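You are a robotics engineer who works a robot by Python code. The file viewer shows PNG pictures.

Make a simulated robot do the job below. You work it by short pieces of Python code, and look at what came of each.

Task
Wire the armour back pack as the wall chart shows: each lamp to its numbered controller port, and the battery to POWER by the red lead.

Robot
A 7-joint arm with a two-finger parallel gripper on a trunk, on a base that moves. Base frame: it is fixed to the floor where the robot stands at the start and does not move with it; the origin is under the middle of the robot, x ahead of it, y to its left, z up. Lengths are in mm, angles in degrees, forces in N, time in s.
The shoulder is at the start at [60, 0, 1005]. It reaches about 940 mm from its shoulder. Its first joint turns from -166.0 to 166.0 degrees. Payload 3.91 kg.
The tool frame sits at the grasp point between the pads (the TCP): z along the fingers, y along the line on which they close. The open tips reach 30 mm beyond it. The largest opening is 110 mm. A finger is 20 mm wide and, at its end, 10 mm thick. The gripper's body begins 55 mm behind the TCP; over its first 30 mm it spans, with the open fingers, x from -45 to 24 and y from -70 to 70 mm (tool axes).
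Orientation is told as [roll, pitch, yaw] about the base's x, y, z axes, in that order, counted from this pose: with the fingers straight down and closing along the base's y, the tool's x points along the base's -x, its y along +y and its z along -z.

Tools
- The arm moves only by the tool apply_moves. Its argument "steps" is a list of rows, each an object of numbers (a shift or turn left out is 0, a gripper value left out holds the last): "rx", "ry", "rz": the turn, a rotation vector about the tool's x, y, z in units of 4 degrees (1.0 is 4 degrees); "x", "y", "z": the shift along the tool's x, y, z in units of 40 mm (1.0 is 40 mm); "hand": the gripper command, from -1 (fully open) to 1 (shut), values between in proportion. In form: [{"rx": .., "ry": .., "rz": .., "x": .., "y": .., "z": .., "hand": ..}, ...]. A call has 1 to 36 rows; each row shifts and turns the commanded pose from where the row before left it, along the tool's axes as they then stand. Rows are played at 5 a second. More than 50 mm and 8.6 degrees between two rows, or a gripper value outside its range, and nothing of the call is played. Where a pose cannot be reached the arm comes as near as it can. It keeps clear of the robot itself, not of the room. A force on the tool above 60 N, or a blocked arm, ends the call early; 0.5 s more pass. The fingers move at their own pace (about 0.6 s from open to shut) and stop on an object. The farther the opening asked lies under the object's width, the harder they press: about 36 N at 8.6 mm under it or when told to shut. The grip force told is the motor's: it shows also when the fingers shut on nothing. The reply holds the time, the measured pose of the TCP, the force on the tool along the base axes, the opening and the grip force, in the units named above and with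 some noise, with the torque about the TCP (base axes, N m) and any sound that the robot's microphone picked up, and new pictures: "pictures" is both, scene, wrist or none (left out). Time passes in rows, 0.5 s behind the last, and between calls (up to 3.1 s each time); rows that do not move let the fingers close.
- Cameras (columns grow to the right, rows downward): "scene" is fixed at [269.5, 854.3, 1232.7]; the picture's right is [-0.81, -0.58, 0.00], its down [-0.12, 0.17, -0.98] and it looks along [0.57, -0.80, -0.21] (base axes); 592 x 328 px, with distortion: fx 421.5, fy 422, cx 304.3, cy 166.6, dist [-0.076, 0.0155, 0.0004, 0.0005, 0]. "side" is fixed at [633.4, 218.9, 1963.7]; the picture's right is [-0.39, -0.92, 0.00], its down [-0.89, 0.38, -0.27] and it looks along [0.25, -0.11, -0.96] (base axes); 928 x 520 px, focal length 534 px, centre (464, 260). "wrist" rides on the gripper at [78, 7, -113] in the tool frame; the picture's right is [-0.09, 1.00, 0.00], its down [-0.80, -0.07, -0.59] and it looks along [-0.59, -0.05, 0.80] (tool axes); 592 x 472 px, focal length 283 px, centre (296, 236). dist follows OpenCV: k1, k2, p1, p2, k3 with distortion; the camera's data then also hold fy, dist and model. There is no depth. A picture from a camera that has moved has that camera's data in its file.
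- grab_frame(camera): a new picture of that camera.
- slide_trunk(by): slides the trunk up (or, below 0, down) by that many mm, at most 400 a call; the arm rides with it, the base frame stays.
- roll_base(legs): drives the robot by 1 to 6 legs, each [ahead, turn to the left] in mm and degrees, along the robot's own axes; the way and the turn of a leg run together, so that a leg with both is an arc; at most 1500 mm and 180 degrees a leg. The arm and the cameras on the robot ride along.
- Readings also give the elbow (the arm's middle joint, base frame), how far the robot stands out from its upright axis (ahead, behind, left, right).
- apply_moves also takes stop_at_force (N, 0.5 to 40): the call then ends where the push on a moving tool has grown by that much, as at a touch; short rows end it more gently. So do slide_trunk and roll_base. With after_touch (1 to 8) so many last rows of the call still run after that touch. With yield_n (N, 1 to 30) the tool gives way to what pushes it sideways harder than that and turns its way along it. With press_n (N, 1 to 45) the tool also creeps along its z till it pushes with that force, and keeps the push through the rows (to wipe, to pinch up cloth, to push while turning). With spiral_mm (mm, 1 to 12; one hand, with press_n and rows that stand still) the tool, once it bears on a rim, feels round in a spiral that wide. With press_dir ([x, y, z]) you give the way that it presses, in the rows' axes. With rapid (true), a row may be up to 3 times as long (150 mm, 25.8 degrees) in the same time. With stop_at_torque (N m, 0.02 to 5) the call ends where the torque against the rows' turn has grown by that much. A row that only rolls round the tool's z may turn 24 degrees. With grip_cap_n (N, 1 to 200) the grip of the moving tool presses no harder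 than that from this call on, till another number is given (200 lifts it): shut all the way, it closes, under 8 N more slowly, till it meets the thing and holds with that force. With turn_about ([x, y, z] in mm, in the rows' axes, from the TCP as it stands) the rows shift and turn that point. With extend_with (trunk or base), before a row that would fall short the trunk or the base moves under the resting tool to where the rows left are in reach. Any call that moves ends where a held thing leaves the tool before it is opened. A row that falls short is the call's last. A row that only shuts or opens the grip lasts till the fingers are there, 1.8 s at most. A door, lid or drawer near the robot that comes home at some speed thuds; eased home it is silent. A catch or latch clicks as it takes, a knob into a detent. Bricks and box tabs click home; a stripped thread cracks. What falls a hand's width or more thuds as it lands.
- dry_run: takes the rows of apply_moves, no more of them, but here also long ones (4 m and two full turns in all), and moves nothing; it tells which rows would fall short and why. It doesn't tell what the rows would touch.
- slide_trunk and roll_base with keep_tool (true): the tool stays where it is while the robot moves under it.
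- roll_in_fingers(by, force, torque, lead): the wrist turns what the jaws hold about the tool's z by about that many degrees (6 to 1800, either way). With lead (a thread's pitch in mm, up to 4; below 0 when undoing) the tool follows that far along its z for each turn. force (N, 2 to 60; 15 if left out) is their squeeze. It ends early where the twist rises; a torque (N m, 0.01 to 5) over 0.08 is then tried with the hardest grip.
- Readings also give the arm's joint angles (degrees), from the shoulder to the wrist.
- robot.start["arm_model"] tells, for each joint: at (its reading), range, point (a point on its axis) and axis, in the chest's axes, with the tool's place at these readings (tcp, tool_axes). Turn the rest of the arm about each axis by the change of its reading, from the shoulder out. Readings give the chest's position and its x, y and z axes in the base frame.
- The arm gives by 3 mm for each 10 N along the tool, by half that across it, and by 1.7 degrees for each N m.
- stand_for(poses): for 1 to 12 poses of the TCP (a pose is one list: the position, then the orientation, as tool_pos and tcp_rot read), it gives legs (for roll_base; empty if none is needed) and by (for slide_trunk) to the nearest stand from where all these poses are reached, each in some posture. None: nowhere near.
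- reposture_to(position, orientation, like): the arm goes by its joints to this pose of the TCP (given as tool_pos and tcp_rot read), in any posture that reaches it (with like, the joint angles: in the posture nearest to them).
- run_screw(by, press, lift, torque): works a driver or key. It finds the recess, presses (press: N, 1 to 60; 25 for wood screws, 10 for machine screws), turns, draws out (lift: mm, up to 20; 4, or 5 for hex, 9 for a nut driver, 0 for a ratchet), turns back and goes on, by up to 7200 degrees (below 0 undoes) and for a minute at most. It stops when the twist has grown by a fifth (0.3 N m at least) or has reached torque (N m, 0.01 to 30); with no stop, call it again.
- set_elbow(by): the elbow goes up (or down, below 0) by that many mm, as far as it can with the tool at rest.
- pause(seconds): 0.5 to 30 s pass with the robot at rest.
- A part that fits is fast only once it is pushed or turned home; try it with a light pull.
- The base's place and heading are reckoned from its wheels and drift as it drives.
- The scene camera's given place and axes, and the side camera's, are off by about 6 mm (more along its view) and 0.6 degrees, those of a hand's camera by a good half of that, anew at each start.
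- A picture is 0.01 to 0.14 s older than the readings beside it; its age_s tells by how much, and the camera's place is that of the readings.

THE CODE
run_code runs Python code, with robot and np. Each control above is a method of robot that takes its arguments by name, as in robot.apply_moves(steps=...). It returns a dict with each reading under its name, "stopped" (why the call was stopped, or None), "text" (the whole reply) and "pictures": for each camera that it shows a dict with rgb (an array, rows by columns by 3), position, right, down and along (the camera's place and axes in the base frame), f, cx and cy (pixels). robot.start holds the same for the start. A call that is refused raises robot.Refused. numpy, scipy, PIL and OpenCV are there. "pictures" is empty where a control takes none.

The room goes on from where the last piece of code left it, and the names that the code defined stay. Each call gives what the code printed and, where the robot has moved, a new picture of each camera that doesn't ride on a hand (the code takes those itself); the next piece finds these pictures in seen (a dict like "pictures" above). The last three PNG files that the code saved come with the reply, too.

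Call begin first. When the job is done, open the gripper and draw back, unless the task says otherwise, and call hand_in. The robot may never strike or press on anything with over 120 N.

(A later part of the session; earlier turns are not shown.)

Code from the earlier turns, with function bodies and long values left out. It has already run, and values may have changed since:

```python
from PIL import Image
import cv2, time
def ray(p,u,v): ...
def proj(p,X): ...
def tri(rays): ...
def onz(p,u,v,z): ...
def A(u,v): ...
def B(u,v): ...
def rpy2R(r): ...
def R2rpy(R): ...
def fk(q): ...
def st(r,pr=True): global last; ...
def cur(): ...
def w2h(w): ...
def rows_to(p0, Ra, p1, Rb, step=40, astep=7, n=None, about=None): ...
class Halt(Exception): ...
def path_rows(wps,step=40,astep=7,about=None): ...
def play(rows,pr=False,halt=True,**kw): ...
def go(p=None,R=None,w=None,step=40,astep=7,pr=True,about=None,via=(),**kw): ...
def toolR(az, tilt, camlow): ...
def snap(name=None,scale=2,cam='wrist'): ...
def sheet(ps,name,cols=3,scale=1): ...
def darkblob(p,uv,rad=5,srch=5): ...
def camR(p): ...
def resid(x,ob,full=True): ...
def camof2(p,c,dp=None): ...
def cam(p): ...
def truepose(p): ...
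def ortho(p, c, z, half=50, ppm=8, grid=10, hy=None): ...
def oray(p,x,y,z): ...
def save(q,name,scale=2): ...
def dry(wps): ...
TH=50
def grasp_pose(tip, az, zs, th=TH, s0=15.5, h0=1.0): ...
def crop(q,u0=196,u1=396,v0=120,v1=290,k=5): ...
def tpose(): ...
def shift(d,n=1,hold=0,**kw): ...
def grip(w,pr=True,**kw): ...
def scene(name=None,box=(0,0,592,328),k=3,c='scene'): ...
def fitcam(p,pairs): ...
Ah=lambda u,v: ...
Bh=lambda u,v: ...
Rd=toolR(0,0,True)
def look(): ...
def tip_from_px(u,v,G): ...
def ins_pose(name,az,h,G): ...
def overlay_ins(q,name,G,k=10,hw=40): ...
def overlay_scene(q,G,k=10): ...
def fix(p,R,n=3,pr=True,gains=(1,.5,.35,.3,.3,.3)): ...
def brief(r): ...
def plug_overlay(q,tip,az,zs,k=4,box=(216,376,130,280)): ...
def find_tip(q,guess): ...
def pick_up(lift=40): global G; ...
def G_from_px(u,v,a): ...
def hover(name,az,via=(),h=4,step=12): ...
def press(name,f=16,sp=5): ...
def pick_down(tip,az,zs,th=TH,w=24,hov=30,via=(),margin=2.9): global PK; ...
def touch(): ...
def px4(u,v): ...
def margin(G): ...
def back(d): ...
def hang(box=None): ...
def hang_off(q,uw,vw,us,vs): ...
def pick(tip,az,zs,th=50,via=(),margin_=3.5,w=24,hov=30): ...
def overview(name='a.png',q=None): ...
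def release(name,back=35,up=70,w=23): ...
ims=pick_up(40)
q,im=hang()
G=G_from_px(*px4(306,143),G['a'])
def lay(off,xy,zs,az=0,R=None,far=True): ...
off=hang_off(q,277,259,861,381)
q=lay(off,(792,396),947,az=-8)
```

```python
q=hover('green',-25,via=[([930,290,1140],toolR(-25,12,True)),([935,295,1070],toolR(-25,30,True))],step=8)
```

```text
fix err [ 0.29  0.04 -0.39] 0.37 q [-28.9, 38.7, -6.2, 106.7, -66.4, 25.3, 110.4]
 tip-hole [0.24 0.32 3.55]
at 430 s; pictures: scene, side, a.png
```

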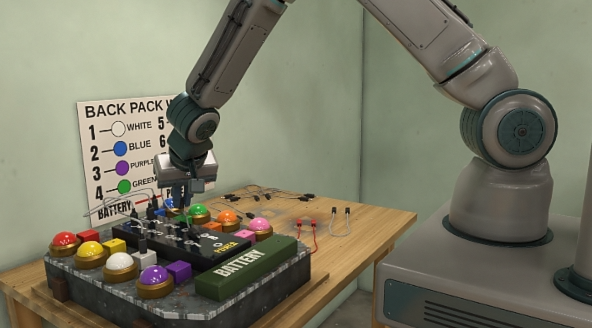

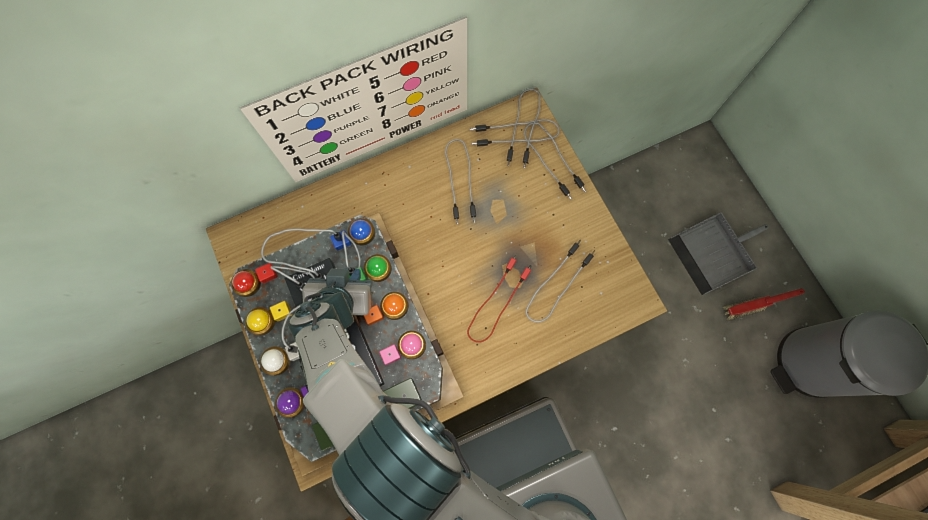

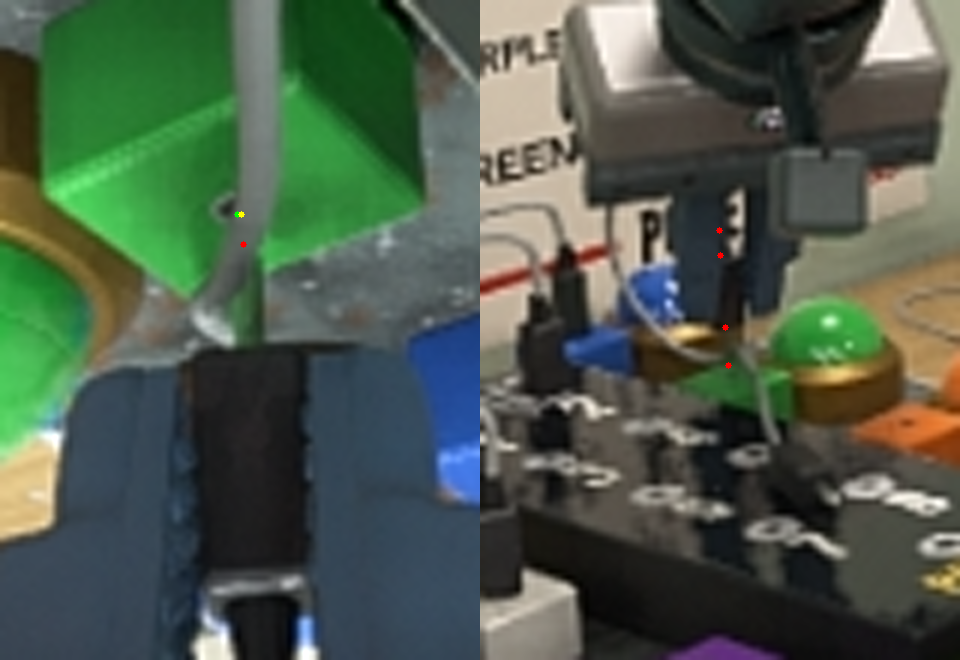

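```python
p1,R1=ins_pose('green',-25,22,G);p2,R2=ins_pose('green',-65,22,G)
dry([(p1,R1),(p2+[0,-22,0],R2),(p2,R2)])
go(p1,R1,step=5,pr=False);go(p2+[-5,-22,0],R2,step=5,astep=3,about=G['tip'],stop_at_force=4)
pi_,Ri=ins_pose('green',-65,12,G);go(pi_,Ri,step=5);q=snap()
sheet([overlay_ins(q,'green',G,5,60),cv2.resize(scene(None,(130,160,250,260),5)[0],(900,750))[:, 100:700]],'a.png',2)
```

```text
every row is in reach
t 433.9 pos [935.8, 324.2, 1006.7] rot [-0.1, -35.9, -65.0] F [-0.6, 0.0, -0.2] w 10.6 g 35.6 q [-28.0, 45.2, -3.2, 89.1, -42.2, 55.6, 119.4]  
t 435.3 pos [943.3, 346.3, 997.9] rot [-0.1, -35.9, -64.9] F [-0.1, -0.1, -0.5] w 10.6 g 36.2 q [-29.3, 48.0, -2.8, 85.0, -41.3, 57.4, 119.5]  
 tip-hole [-0.02  1.71 11.7 ]
at 436 s; pictures: scene, side, a.png
```

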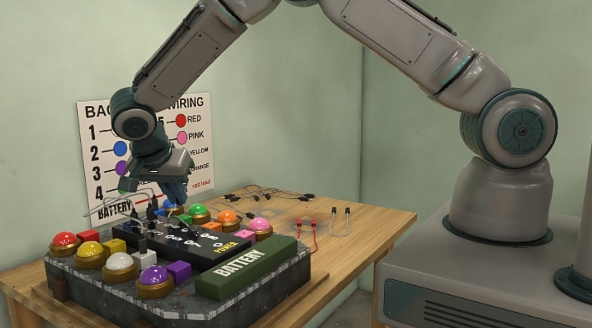

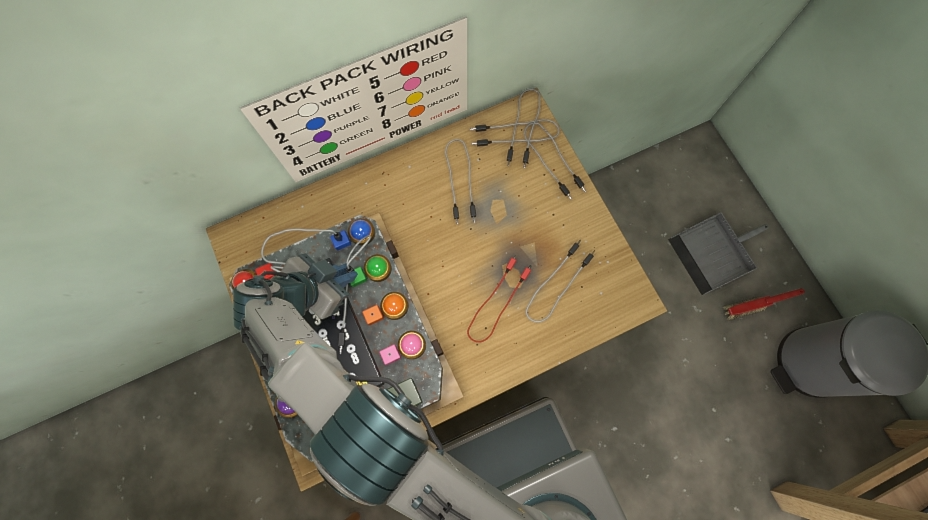

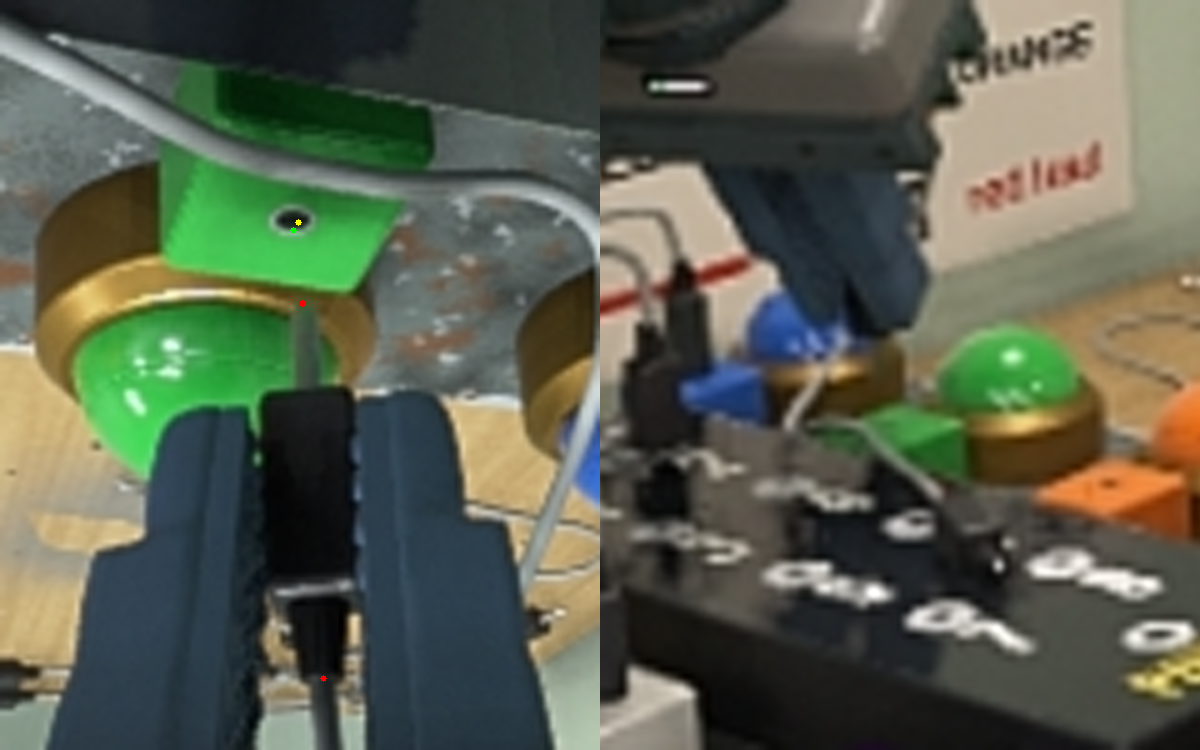

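```python
def lowfix(name,az,h=4):
    pi_,Ri=ins_pose(name,az,h,G);go(pi_,Ri,step=5,pr=False);return fix(pi_,Ri,n=3)
def lookB(c=(815,400),zs=947,name='a.png',extra=None):
    go([c[0]+55,c[1],1110],Rd,stop_at_force=4,pr=False);qa=snap()
    go([c[0]+25,c[1],1045],toolR(180,25,False),stop_at_force=4,pr=False);qb=snap()
    ims=[ortho(x,c,zs+6,40,7.5) for x in (qa,qb)]
    ims.append(cv2.resize(qa['rgb'][0:290,151:441],(600,600),interpolation=cv2.INTER_CUBIC))
    sheet(ims,name,3);return qa,qb
lowfix('green',-65);r=press('green')
if 'snap' in r['text']:
    q=release('green',up=70);Image.fromarray(crop(q,196,396,90,250,3)).save('b.png')
    lookB()
```

```text
fix err [ 0.03 -0.64 -0.08] 0.3 q [-29.4, 48.5, -3.2, 85.7, -41.6, 56.0, 120.5]
t 443.3 pos [942.8, 347.1, 970.0] rot [-0.4, -38.4, -65.3] F [-2.2, 0.8, 0.3] w 10.6 g 36.4 q [-31.3, 51.4, -4.9, 84.6, -42.6, 56.4, 122.8] STOP stopped in row 10: it sank and bears again, or is held from two sides; the commanded pose is now the measured one
['force: [-2.2, 0.8, 0.3]', 'mean force: [-0.52, 0.12, 5.77]', 'torque: [0.07, 0.05, -0.02]', 'gripper_width: 10.6', 'grip_force: 36.4', 'the tool went since the first touch: [0.0, 1.8, -9.7]', 'heard: snap', 'stopped in row 10: it sank and bears again, or is held from two sides; the commanded pose is now the measured one']
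 tip-hole [ -0.99  -1.65 -14.76]
 pull [-1.0, 0.2, -0.1] [-2.0, 1.2, -3.2] [  0.5  -0.9 -14.6] []
  off by 3.4 mm 0.1 deg
  off by 3.0 mm 0.5 deg
at 461 s; pictures: scene, side, b.png, a.png
```

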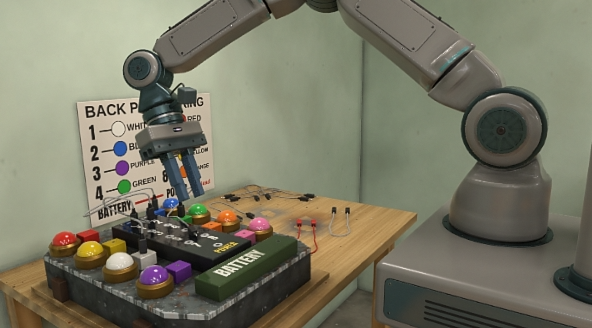

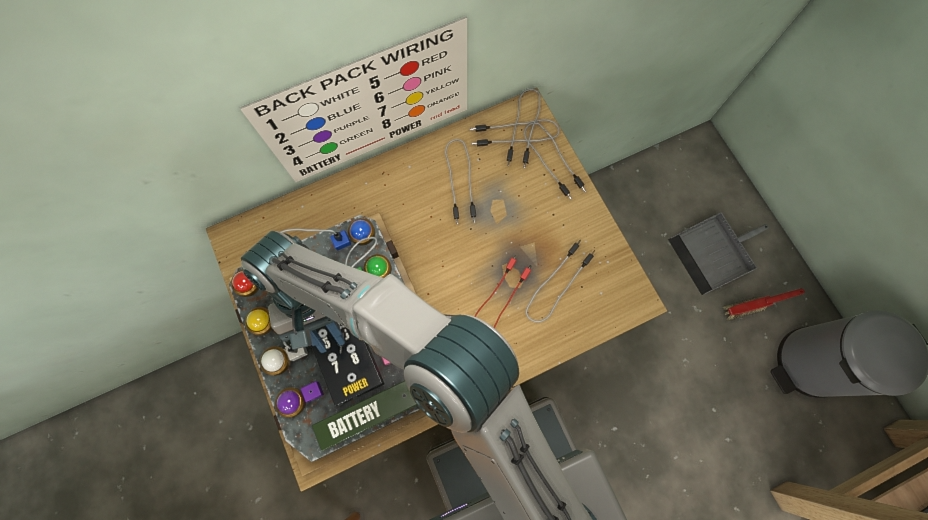

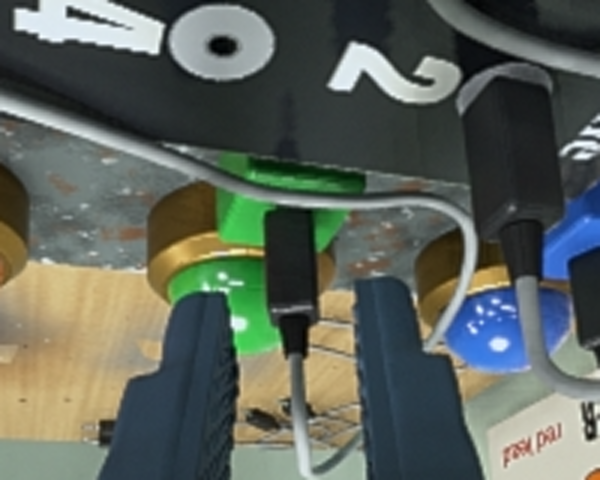

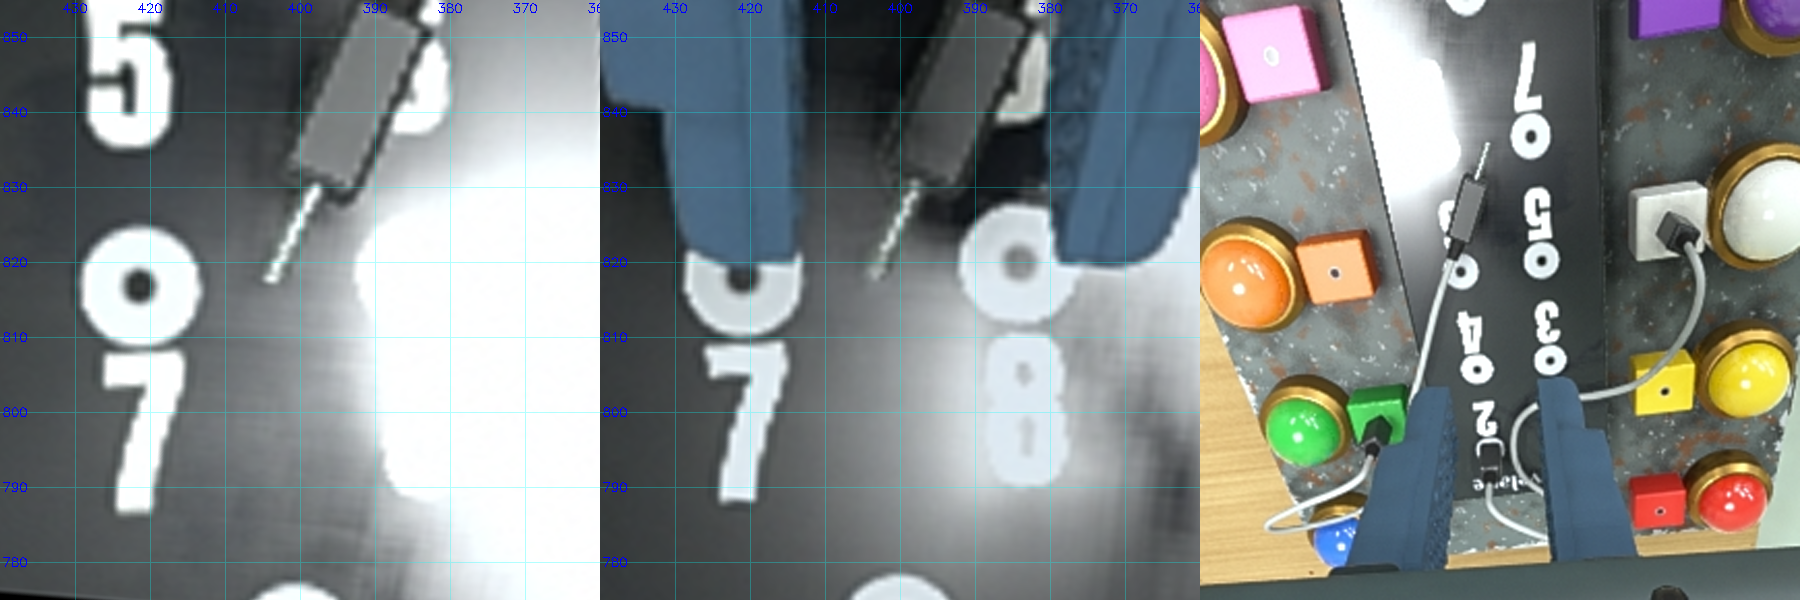

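```python
def gogd(p,R,f=4,**kw):
    r=go(p,R,stop_at_force=f,pr=False,**kw)
    return r
def pick_down(tip,az,zs,th=TH,w=24,hov=60,via=(),margin=2.9):
    global PK
    pg,Rg=grasp_pose(tip,az,zs,th,s0=margin+20*np.cos(np.radians(th)),h0=0)
    rows,_,_=path_rows(list(via)+[(pg+[0,0,hov],Rg),(pg,Rg)],step=150,astep=25);d=robot.dry_run(steps=rows)
    if 'every row is in reach' not in d['text']: raise Halt(d['text'])
    go(pg+[0,0,hov],Rg,w=w,via=via,step=25,astep=5,pr=False)
    gogd(pg+[0,0,12],Rg,step=5);q=fix(pg+[0,0,12],Rg,n=3)
    PK=dict(tipw=tip,az=az,zs=zs,th=th,pg=pg,Rg=Rg)
    return q
im=pick((817.4,403.8),154.7,947,th=49,hov=60)
Image.fromarray(im).save('a.png')
```

```text
fix err [ 0.1   1.48 -0.71] 0.32 q [3.3, 62.3, 28.2, 70.4, 7.7, 87.9, 42.7]
t 471.3 pos [858.0, 382.7, 971.7] rot [-0.2, 48.9, -25.3] F [-0.3, 0.9, 1.7] w 23.6 g 0.0 q [3.0, 63.7, 27.8, 70.0, 7.5, 87.1, 42.2] STOP stopped in row 12: the force on the tool changed by as much as was asked; the commanded pose now lies on the row's line, as far along as the tool got
 touch True corner h -1.19 d [ 0.4  -0.77 -1.17]
at 472 s; pictures: scene, side, a.png
```

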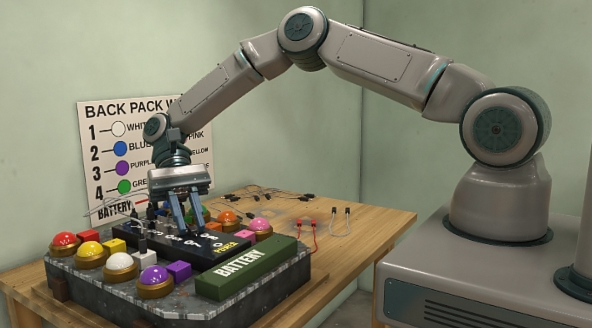

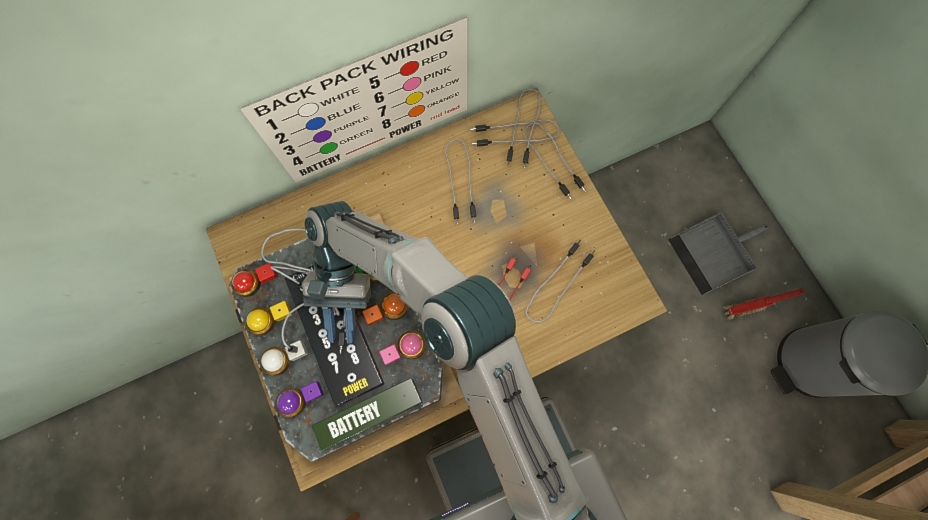

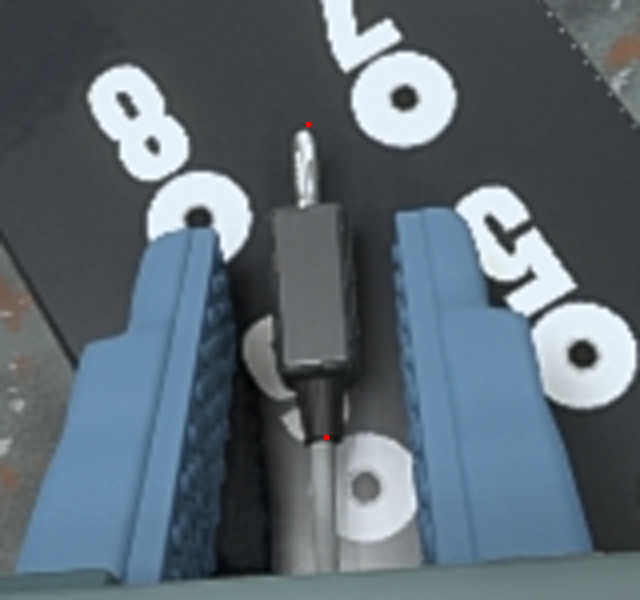

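```python
ims=pick_up(40);Image.fromarray(ims[1]).save('b.png')
G=G_from_px(*px4(306,128),G['a']);print(margin(G))
gogd([900,300,1160],toolR(-30,0,True),via=[([870,370,1090],toolR(155,35,False))],step=10,astep=4)
q=hover('p4',-40,via=[([905,340,1080],toolR(-40,28,True))],step=8)
```

```text
t 472.7 pos [859.1, 382.7, 972.4] rot [-0.2, 48.9, -25.3] F [0.9, -0.5, 0.3] w 10.7 g 36.4 q [3.0, 63.7, 27.8, 69.9, 7.5, 87.2, 42.1]  
{'tip': array([15.13,  1.1 , 47.67]), 'a': array([0.66, 0.  , 0.75])} [291.91 160.74] w 10.7
4.517673254220561
 fix err [ 0.07  0.95 -0.51] 0.45 q [-39.4, 42.4, -5.2, 100.2, -59.0, 44.1, 123.2]
 tip-hole [0.25 0.64 3.64]
at 492 s; pictures: scene, side, b.png, a.png
```

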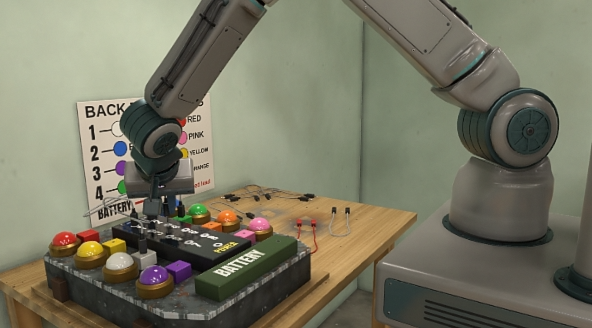

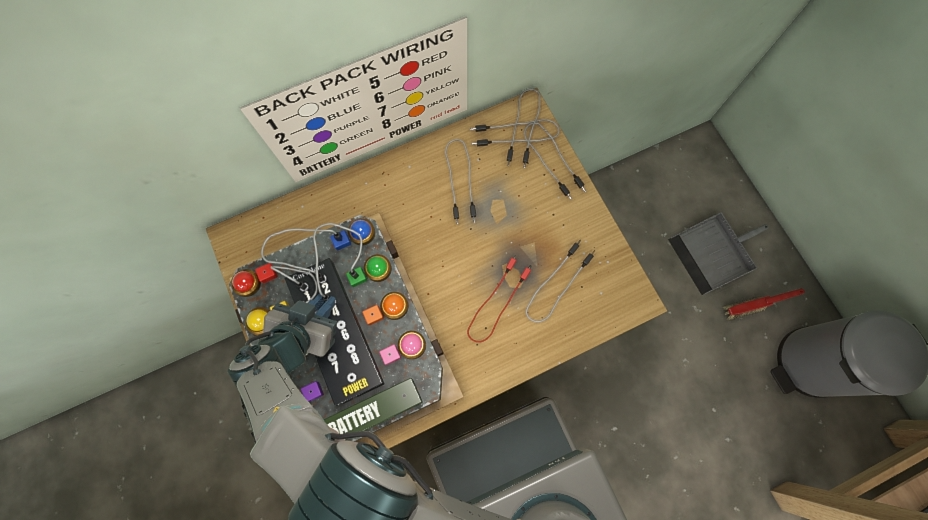

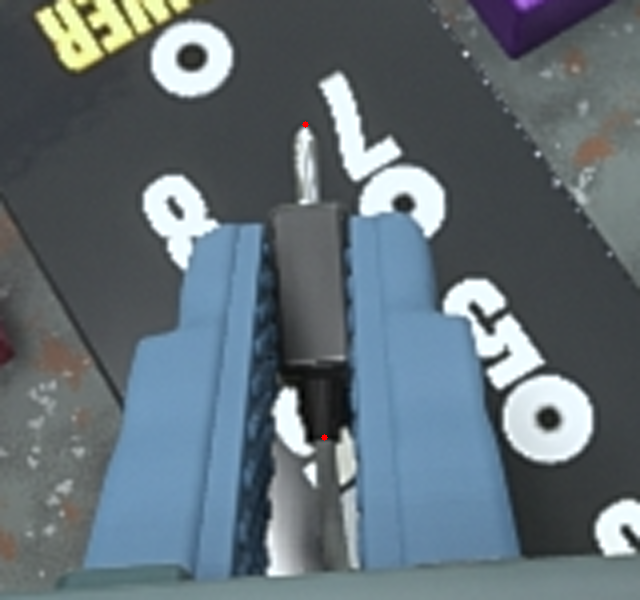

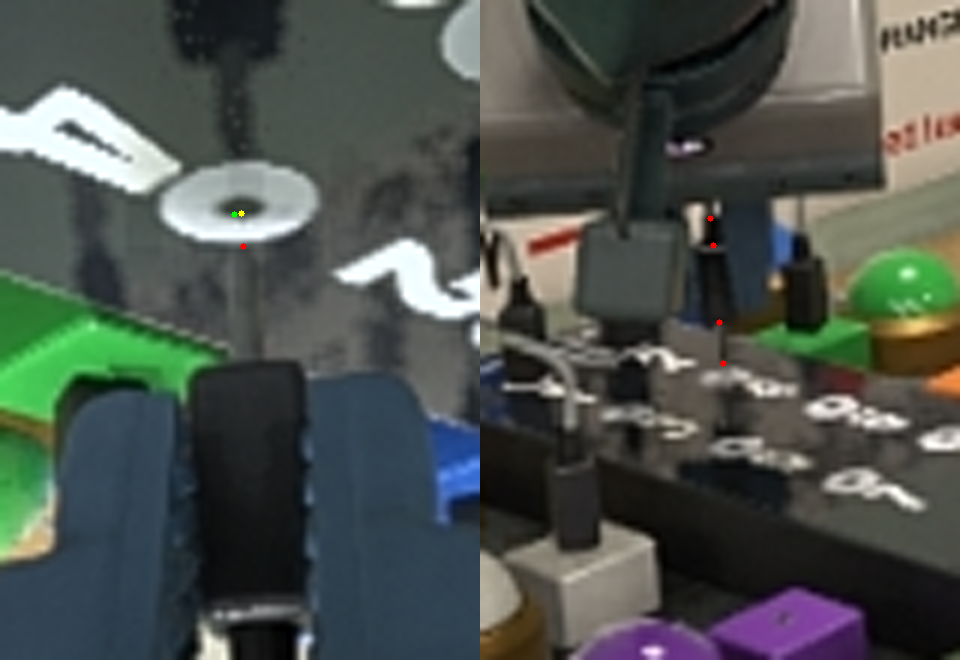

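```python
r=press('p4')
if 'snap' in r['text']:
    q=release('p4',up=80);Image.fromarray(crop(q,196,396,90,250,3)).save('b.png')
    gogd([880,380,1180],Rd);overview('c.png')
    go([850,0,1150],toolR(60,0,True),w=24)
    go([860,-85,960],toolR(-62,15,False));q=snap()
    Image.fromarray(ortho(q,(845,-135),846,45,7)).save('a.png')
```

```text
t 496.0 pos [901.0, 402.9, 977.5] rot [-0.8, -43.9, -39.8] F [-3.7, -1.2, 3.0] w 10.7 g 35.2 q [-41.8, 45.6, -7.3, 99.7, -61.1, 44.2, 127.4] STOP stopped in row 10: it sank and bears again, or is held from two sides; the commanded pose is now the measured one
['force: [-3.7, -1.2, 3.0]', 'mean force: [-0.69, -0.06, 5.35]', 'torque: [-0.03, 0.17, -0.05]', 'gripper_width: 10.7', 'grip_force: 35.2', 'the tool went since the first touch: [-0.8, 1.3, -9.8]', 'heard: snap', 'stopped in row 10: it sank and bears again, or is held from two sides; the commanded pose is now the measured one']
 tip-hole [ -0.43  -0.34 -15.93]
 pull [-2.5, -0.5, 2.2] [-3.9, -0.8, -0.8] [  0.3  -0.1 -15. ] []
t 513.8 pos [842.3, 1.9, 1151.7] rot [-0.1, 0.1, 59.5] F [-0.3, 0.3, 0.3] w 23.6 g 0.1 q [40.1, 22.9, 24.4, 97.0, -10.6, 62.4, -70.9]  
  off by 8.1 mm 0.5 deg
t 516.1 pos [862.4, -88.0, 960.8] rot [0.1, 14.9, 118.3] F [-1.3, 0.2, 0.2] w 23.6 g 0.0 q [41.6, 41.8, 20.7, 103.7, -45.7, 31.9, -105.9]  
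  off by 3.9 mm 0.3 deg
at 517 s; pictures: scene, side, b.png, c.png, a.png
```

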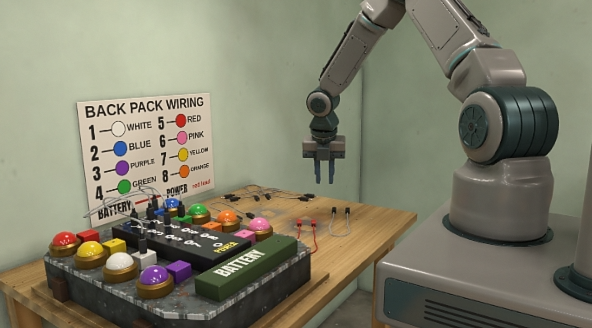

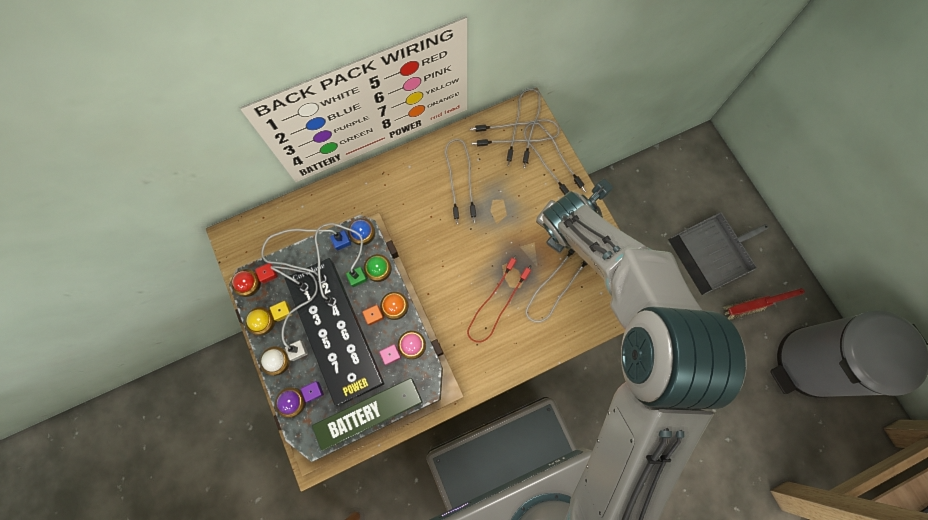

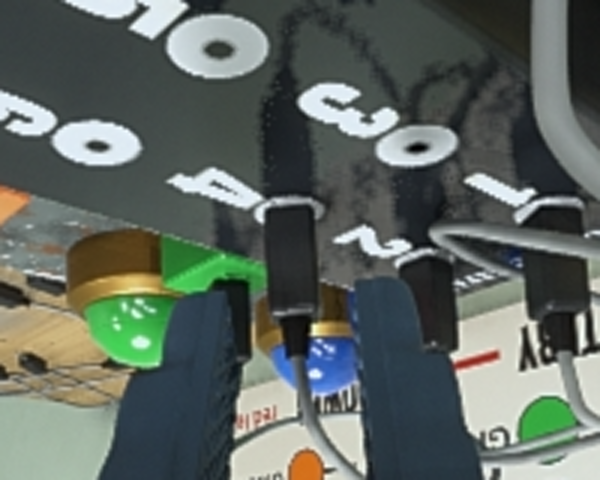

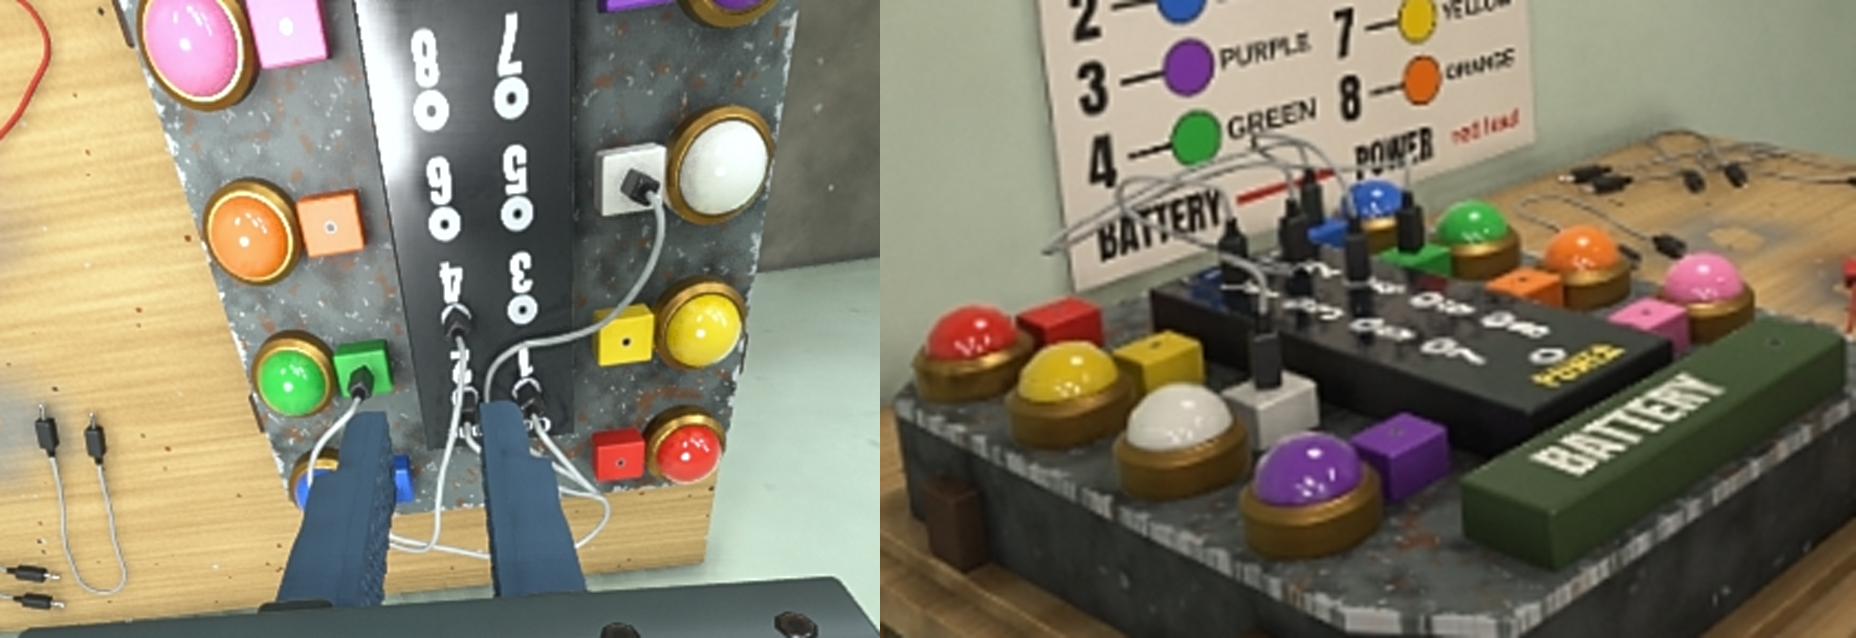

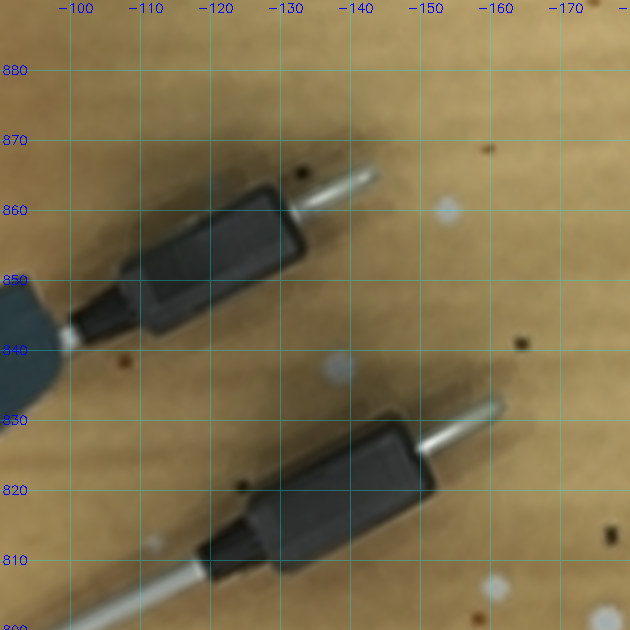

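```python
im=pick((832.4,-162.3),-61.5,840,th=54,hov=40)
ims=pick_up(40);sheet([im,ims[1]],'a.png',2)
```

```text
off by 4.1 mm 0.4 deg
 fix err [ 0.41  1.72 -0.93] 0.26 q [21.2, 53.7, -2.9, 123.2, -140.2, 50.2, 0.0]
t 525.7 pos [810.5, -122.1, 866.6] rot [-0.3, 54.2, 118.2] F [1.0, 0.9, 1.0] w 23.6 g 0.0 q [21.4, 55.6, -2.8, 122.3, -140.7, 51.0, 0.7] STOP stopped in row 12: the force on the tool changed by as much as was asked; the commanded pose now lies on the row's line, as far along as the tool got
 touch True corner h 0.97 d [0.79 0.05 0.93]
t 526.8 pos [810.6, -122.2, 866.8] rot [-0.1, 53.6, 118.3] F [0.9, 0.0, -0.4] w 10.8 g 35.8 q [21.5, 55.3, -2.7, 122.2, -140.6, 50.3, 0.4]  
{'tip': array([10.03,  1.1 , 49.25]), 'a': array([0.59, 0.  , 0.81])} [292.73 167.61] w 10.8
at 529 s; pictures: scene, side, a.png
```

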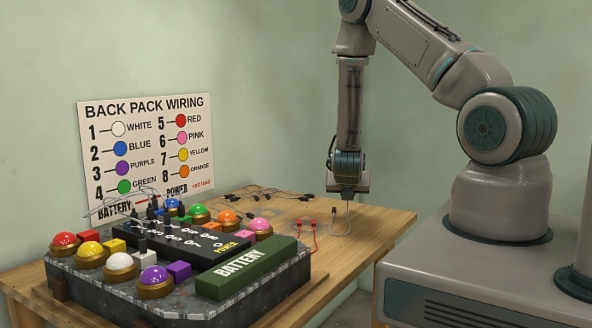

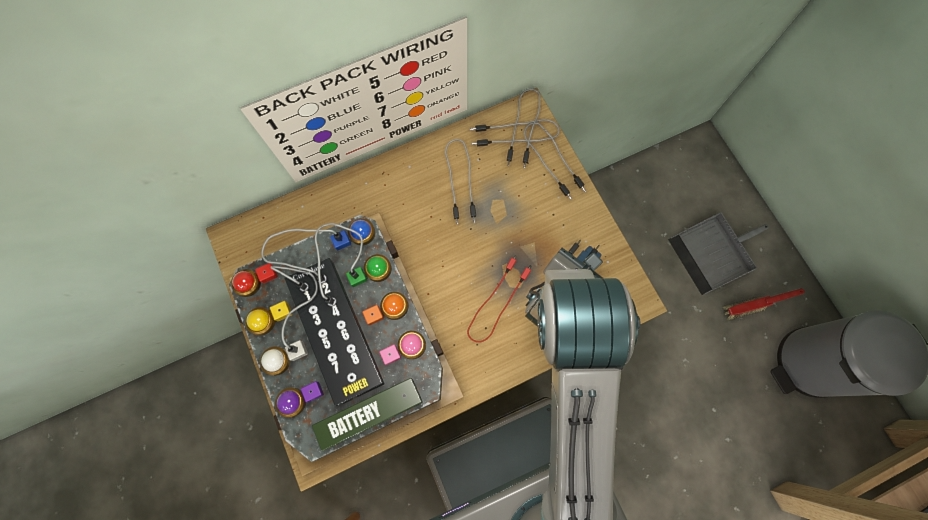

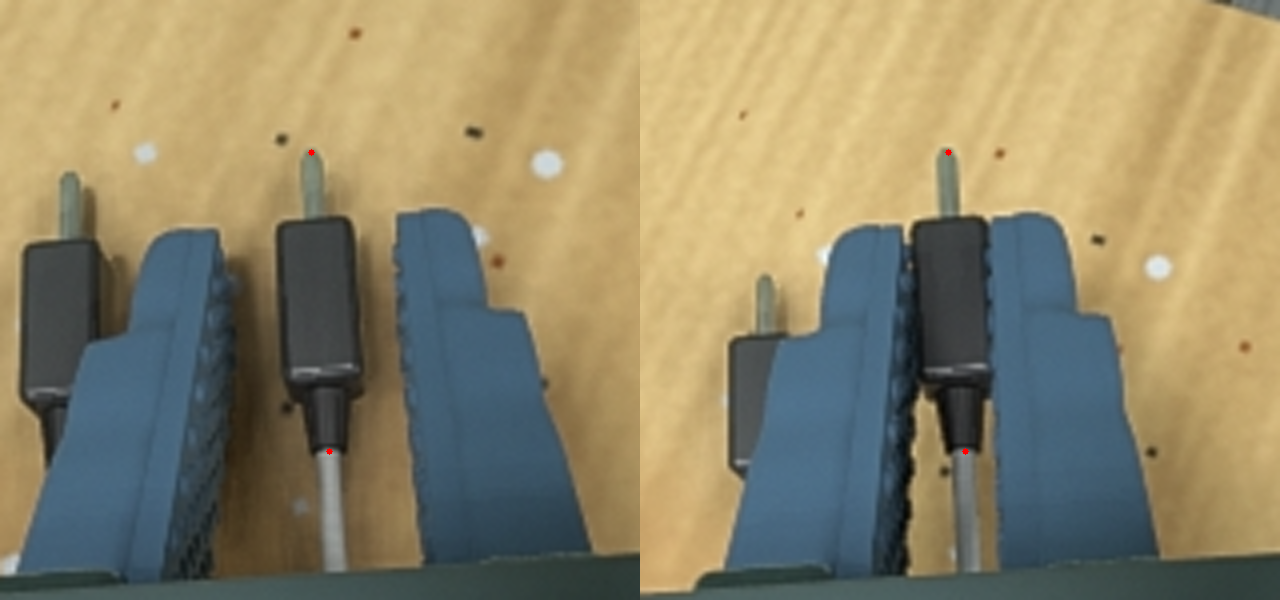

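```python
G=G_from_px(*px4(307,148),G['a']);print(margin(G))
go([810,-90,1330],toolR(-62,0,False),via=[([810,-110,1050],toolR(-62,25,False))],step=15,astep=4)
go([712,374,1340],Rd,via=[([740,180,1370],Rd),([712,374,1370],Rd)],step=12,astep=4)
q,im=hang();Image.fromarray(im).save('a.png')
```

```text
3.5647496645248573
t 534.9 pos [810.7, -85.5, 1328.5] rot [0.2, 0.3, 118.3] F [-0.2, 0.2, 0.1] w 10.8 g 35.9 q [48.9, 19.6, 24.3, 72.1, -8.2, 89.8, -142.8]  
  off by 4.8 mm 0.5 deg
t 546.0 pos [712.8, 371.8, 1339.2] rot [0.0, 0.3, 0.2] F [0.5, -0.4, -0.6] w 10.8 g 36.3 q [13.0, 0.7, 42.7, 93.0, -0.3, 86.7, 30.6]
at 550 s; pictures: scene, side, a.png
```

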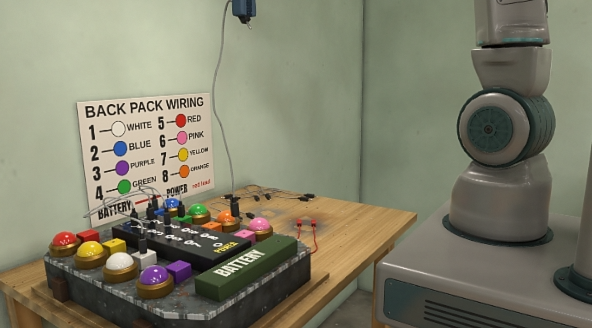

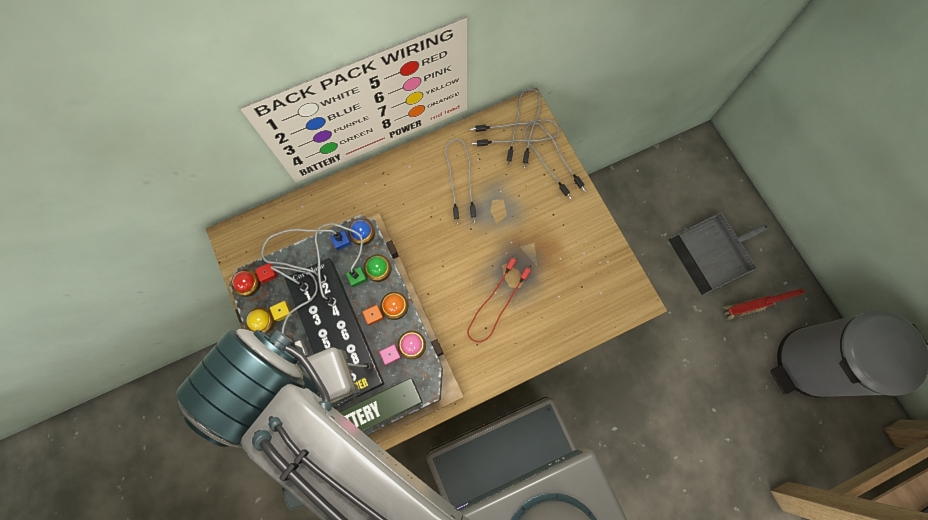

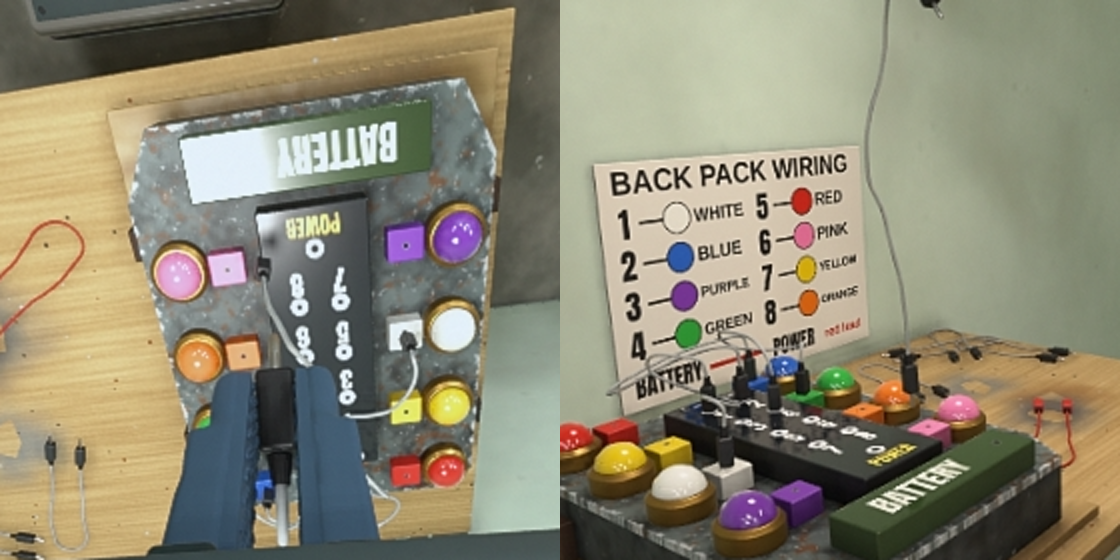

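```python
off=hang_off(q,263,266,910,378)
go([762-off[0],424-off[1],947-off[2]+14],Rd,step=6,pr=False)
q,im=hang();Image.fromarray(im).save('a.png')
```

```text
B [765.73 356.37 998.11] [1.1 1.1] off [  52.85  -15.49 -369.66]
  off by 3.3 mm 0.2 deg
at 556 s; pictures: scene, side, a.png
```

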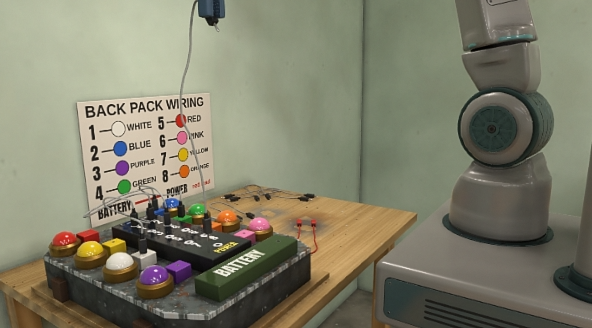

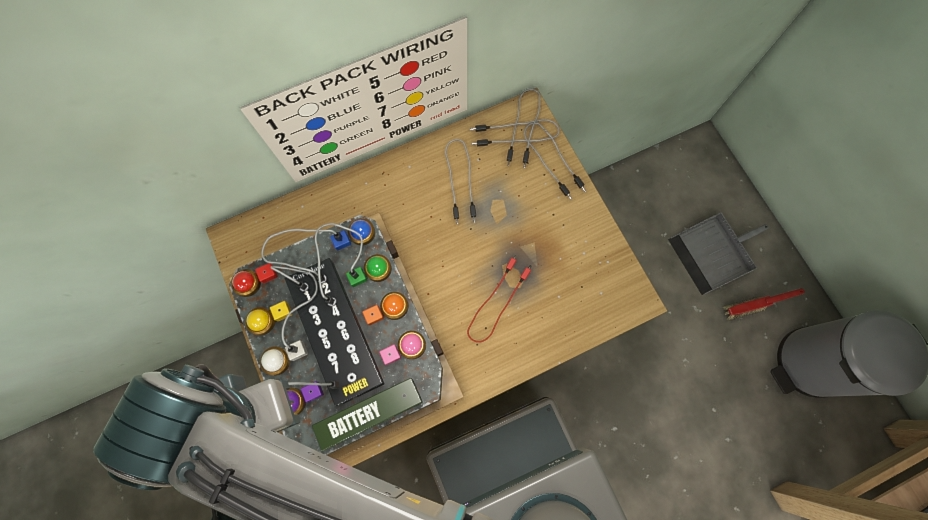

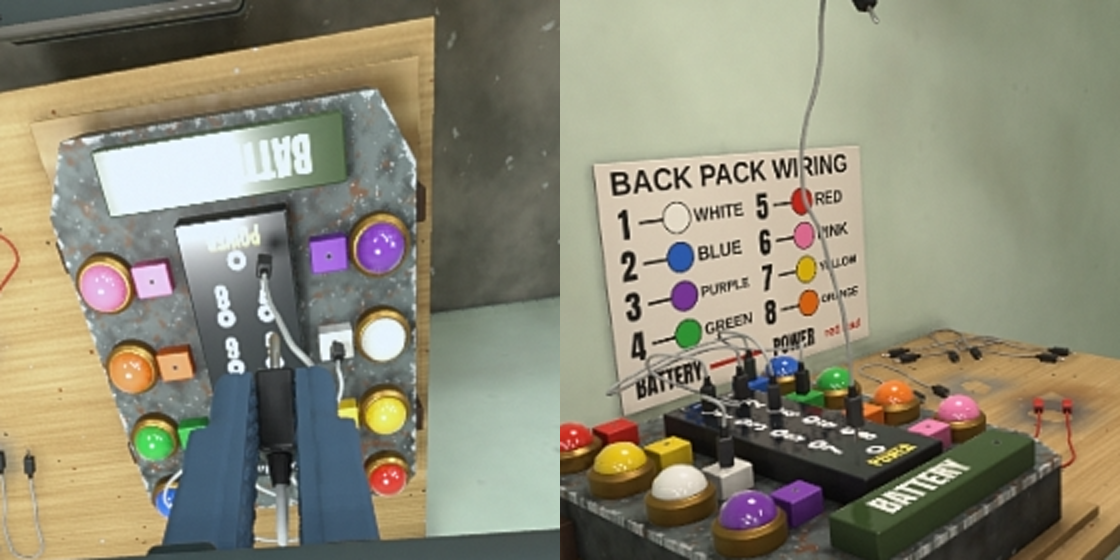

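```python
off=hang_off(q,264,265,853,409)
q=lay(off,(764,424),947,az=0)
Image.fromarray(ortho(q,(790,415),953,55,5)).save('a.png')
```

```text
B [761.32 427.95 992.25] [0.8 0.8] off [  51.8   -13.66 -366.88]
at 569 s; pictures: scene, side, a.png
```

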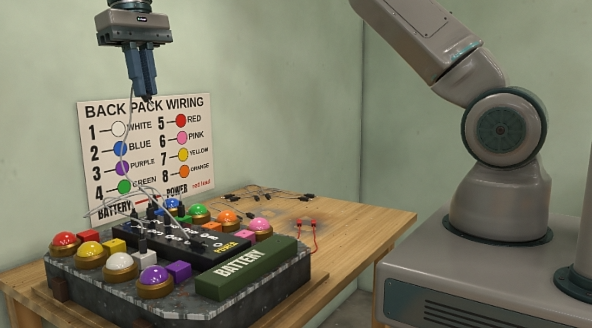

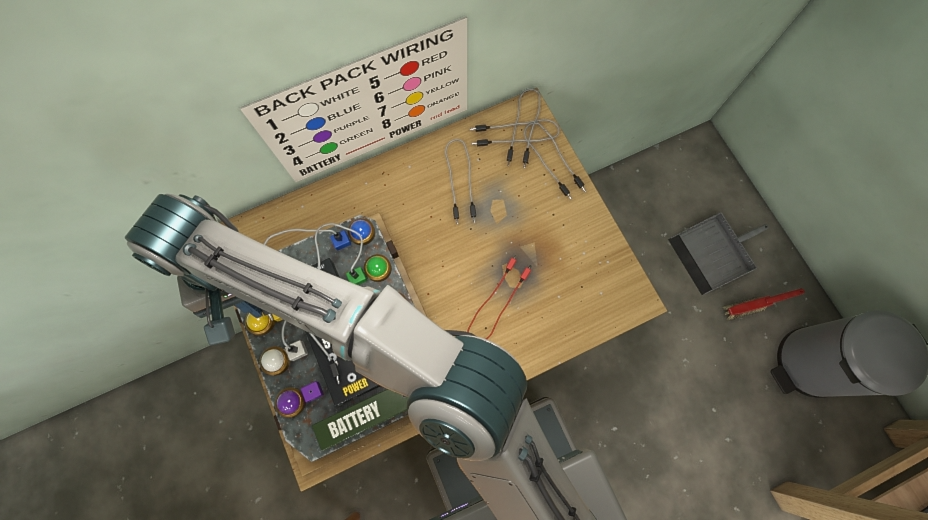

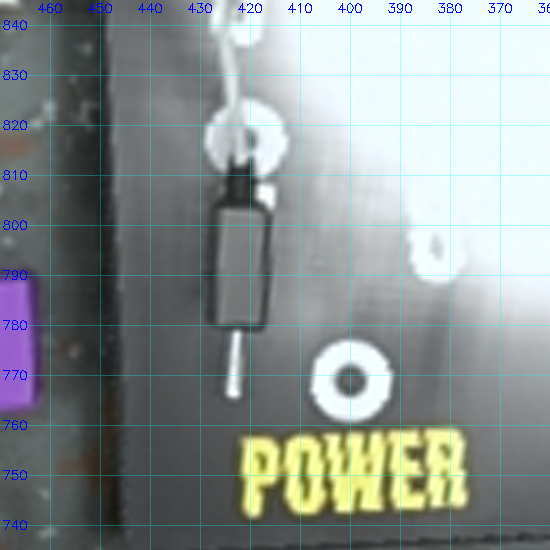

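```python
pi_,Ri=ins_pose('p3',32,35,G)
gogd(pi_,Ri,via=[([905,430,1130],toolR(25,15,True))],step=8,astep=4)
q=snap()
sheet([cv2.resize(q['rgb'][0:290,96:496],(880,638),interpolation=cv2.INTER_CUBIC),cv2.resize(scene(None,(50,140,270,300),4)[0],(880,638))],'a.png',2)
```

```text
at 578 s; pictures: scene, side, a.png
```

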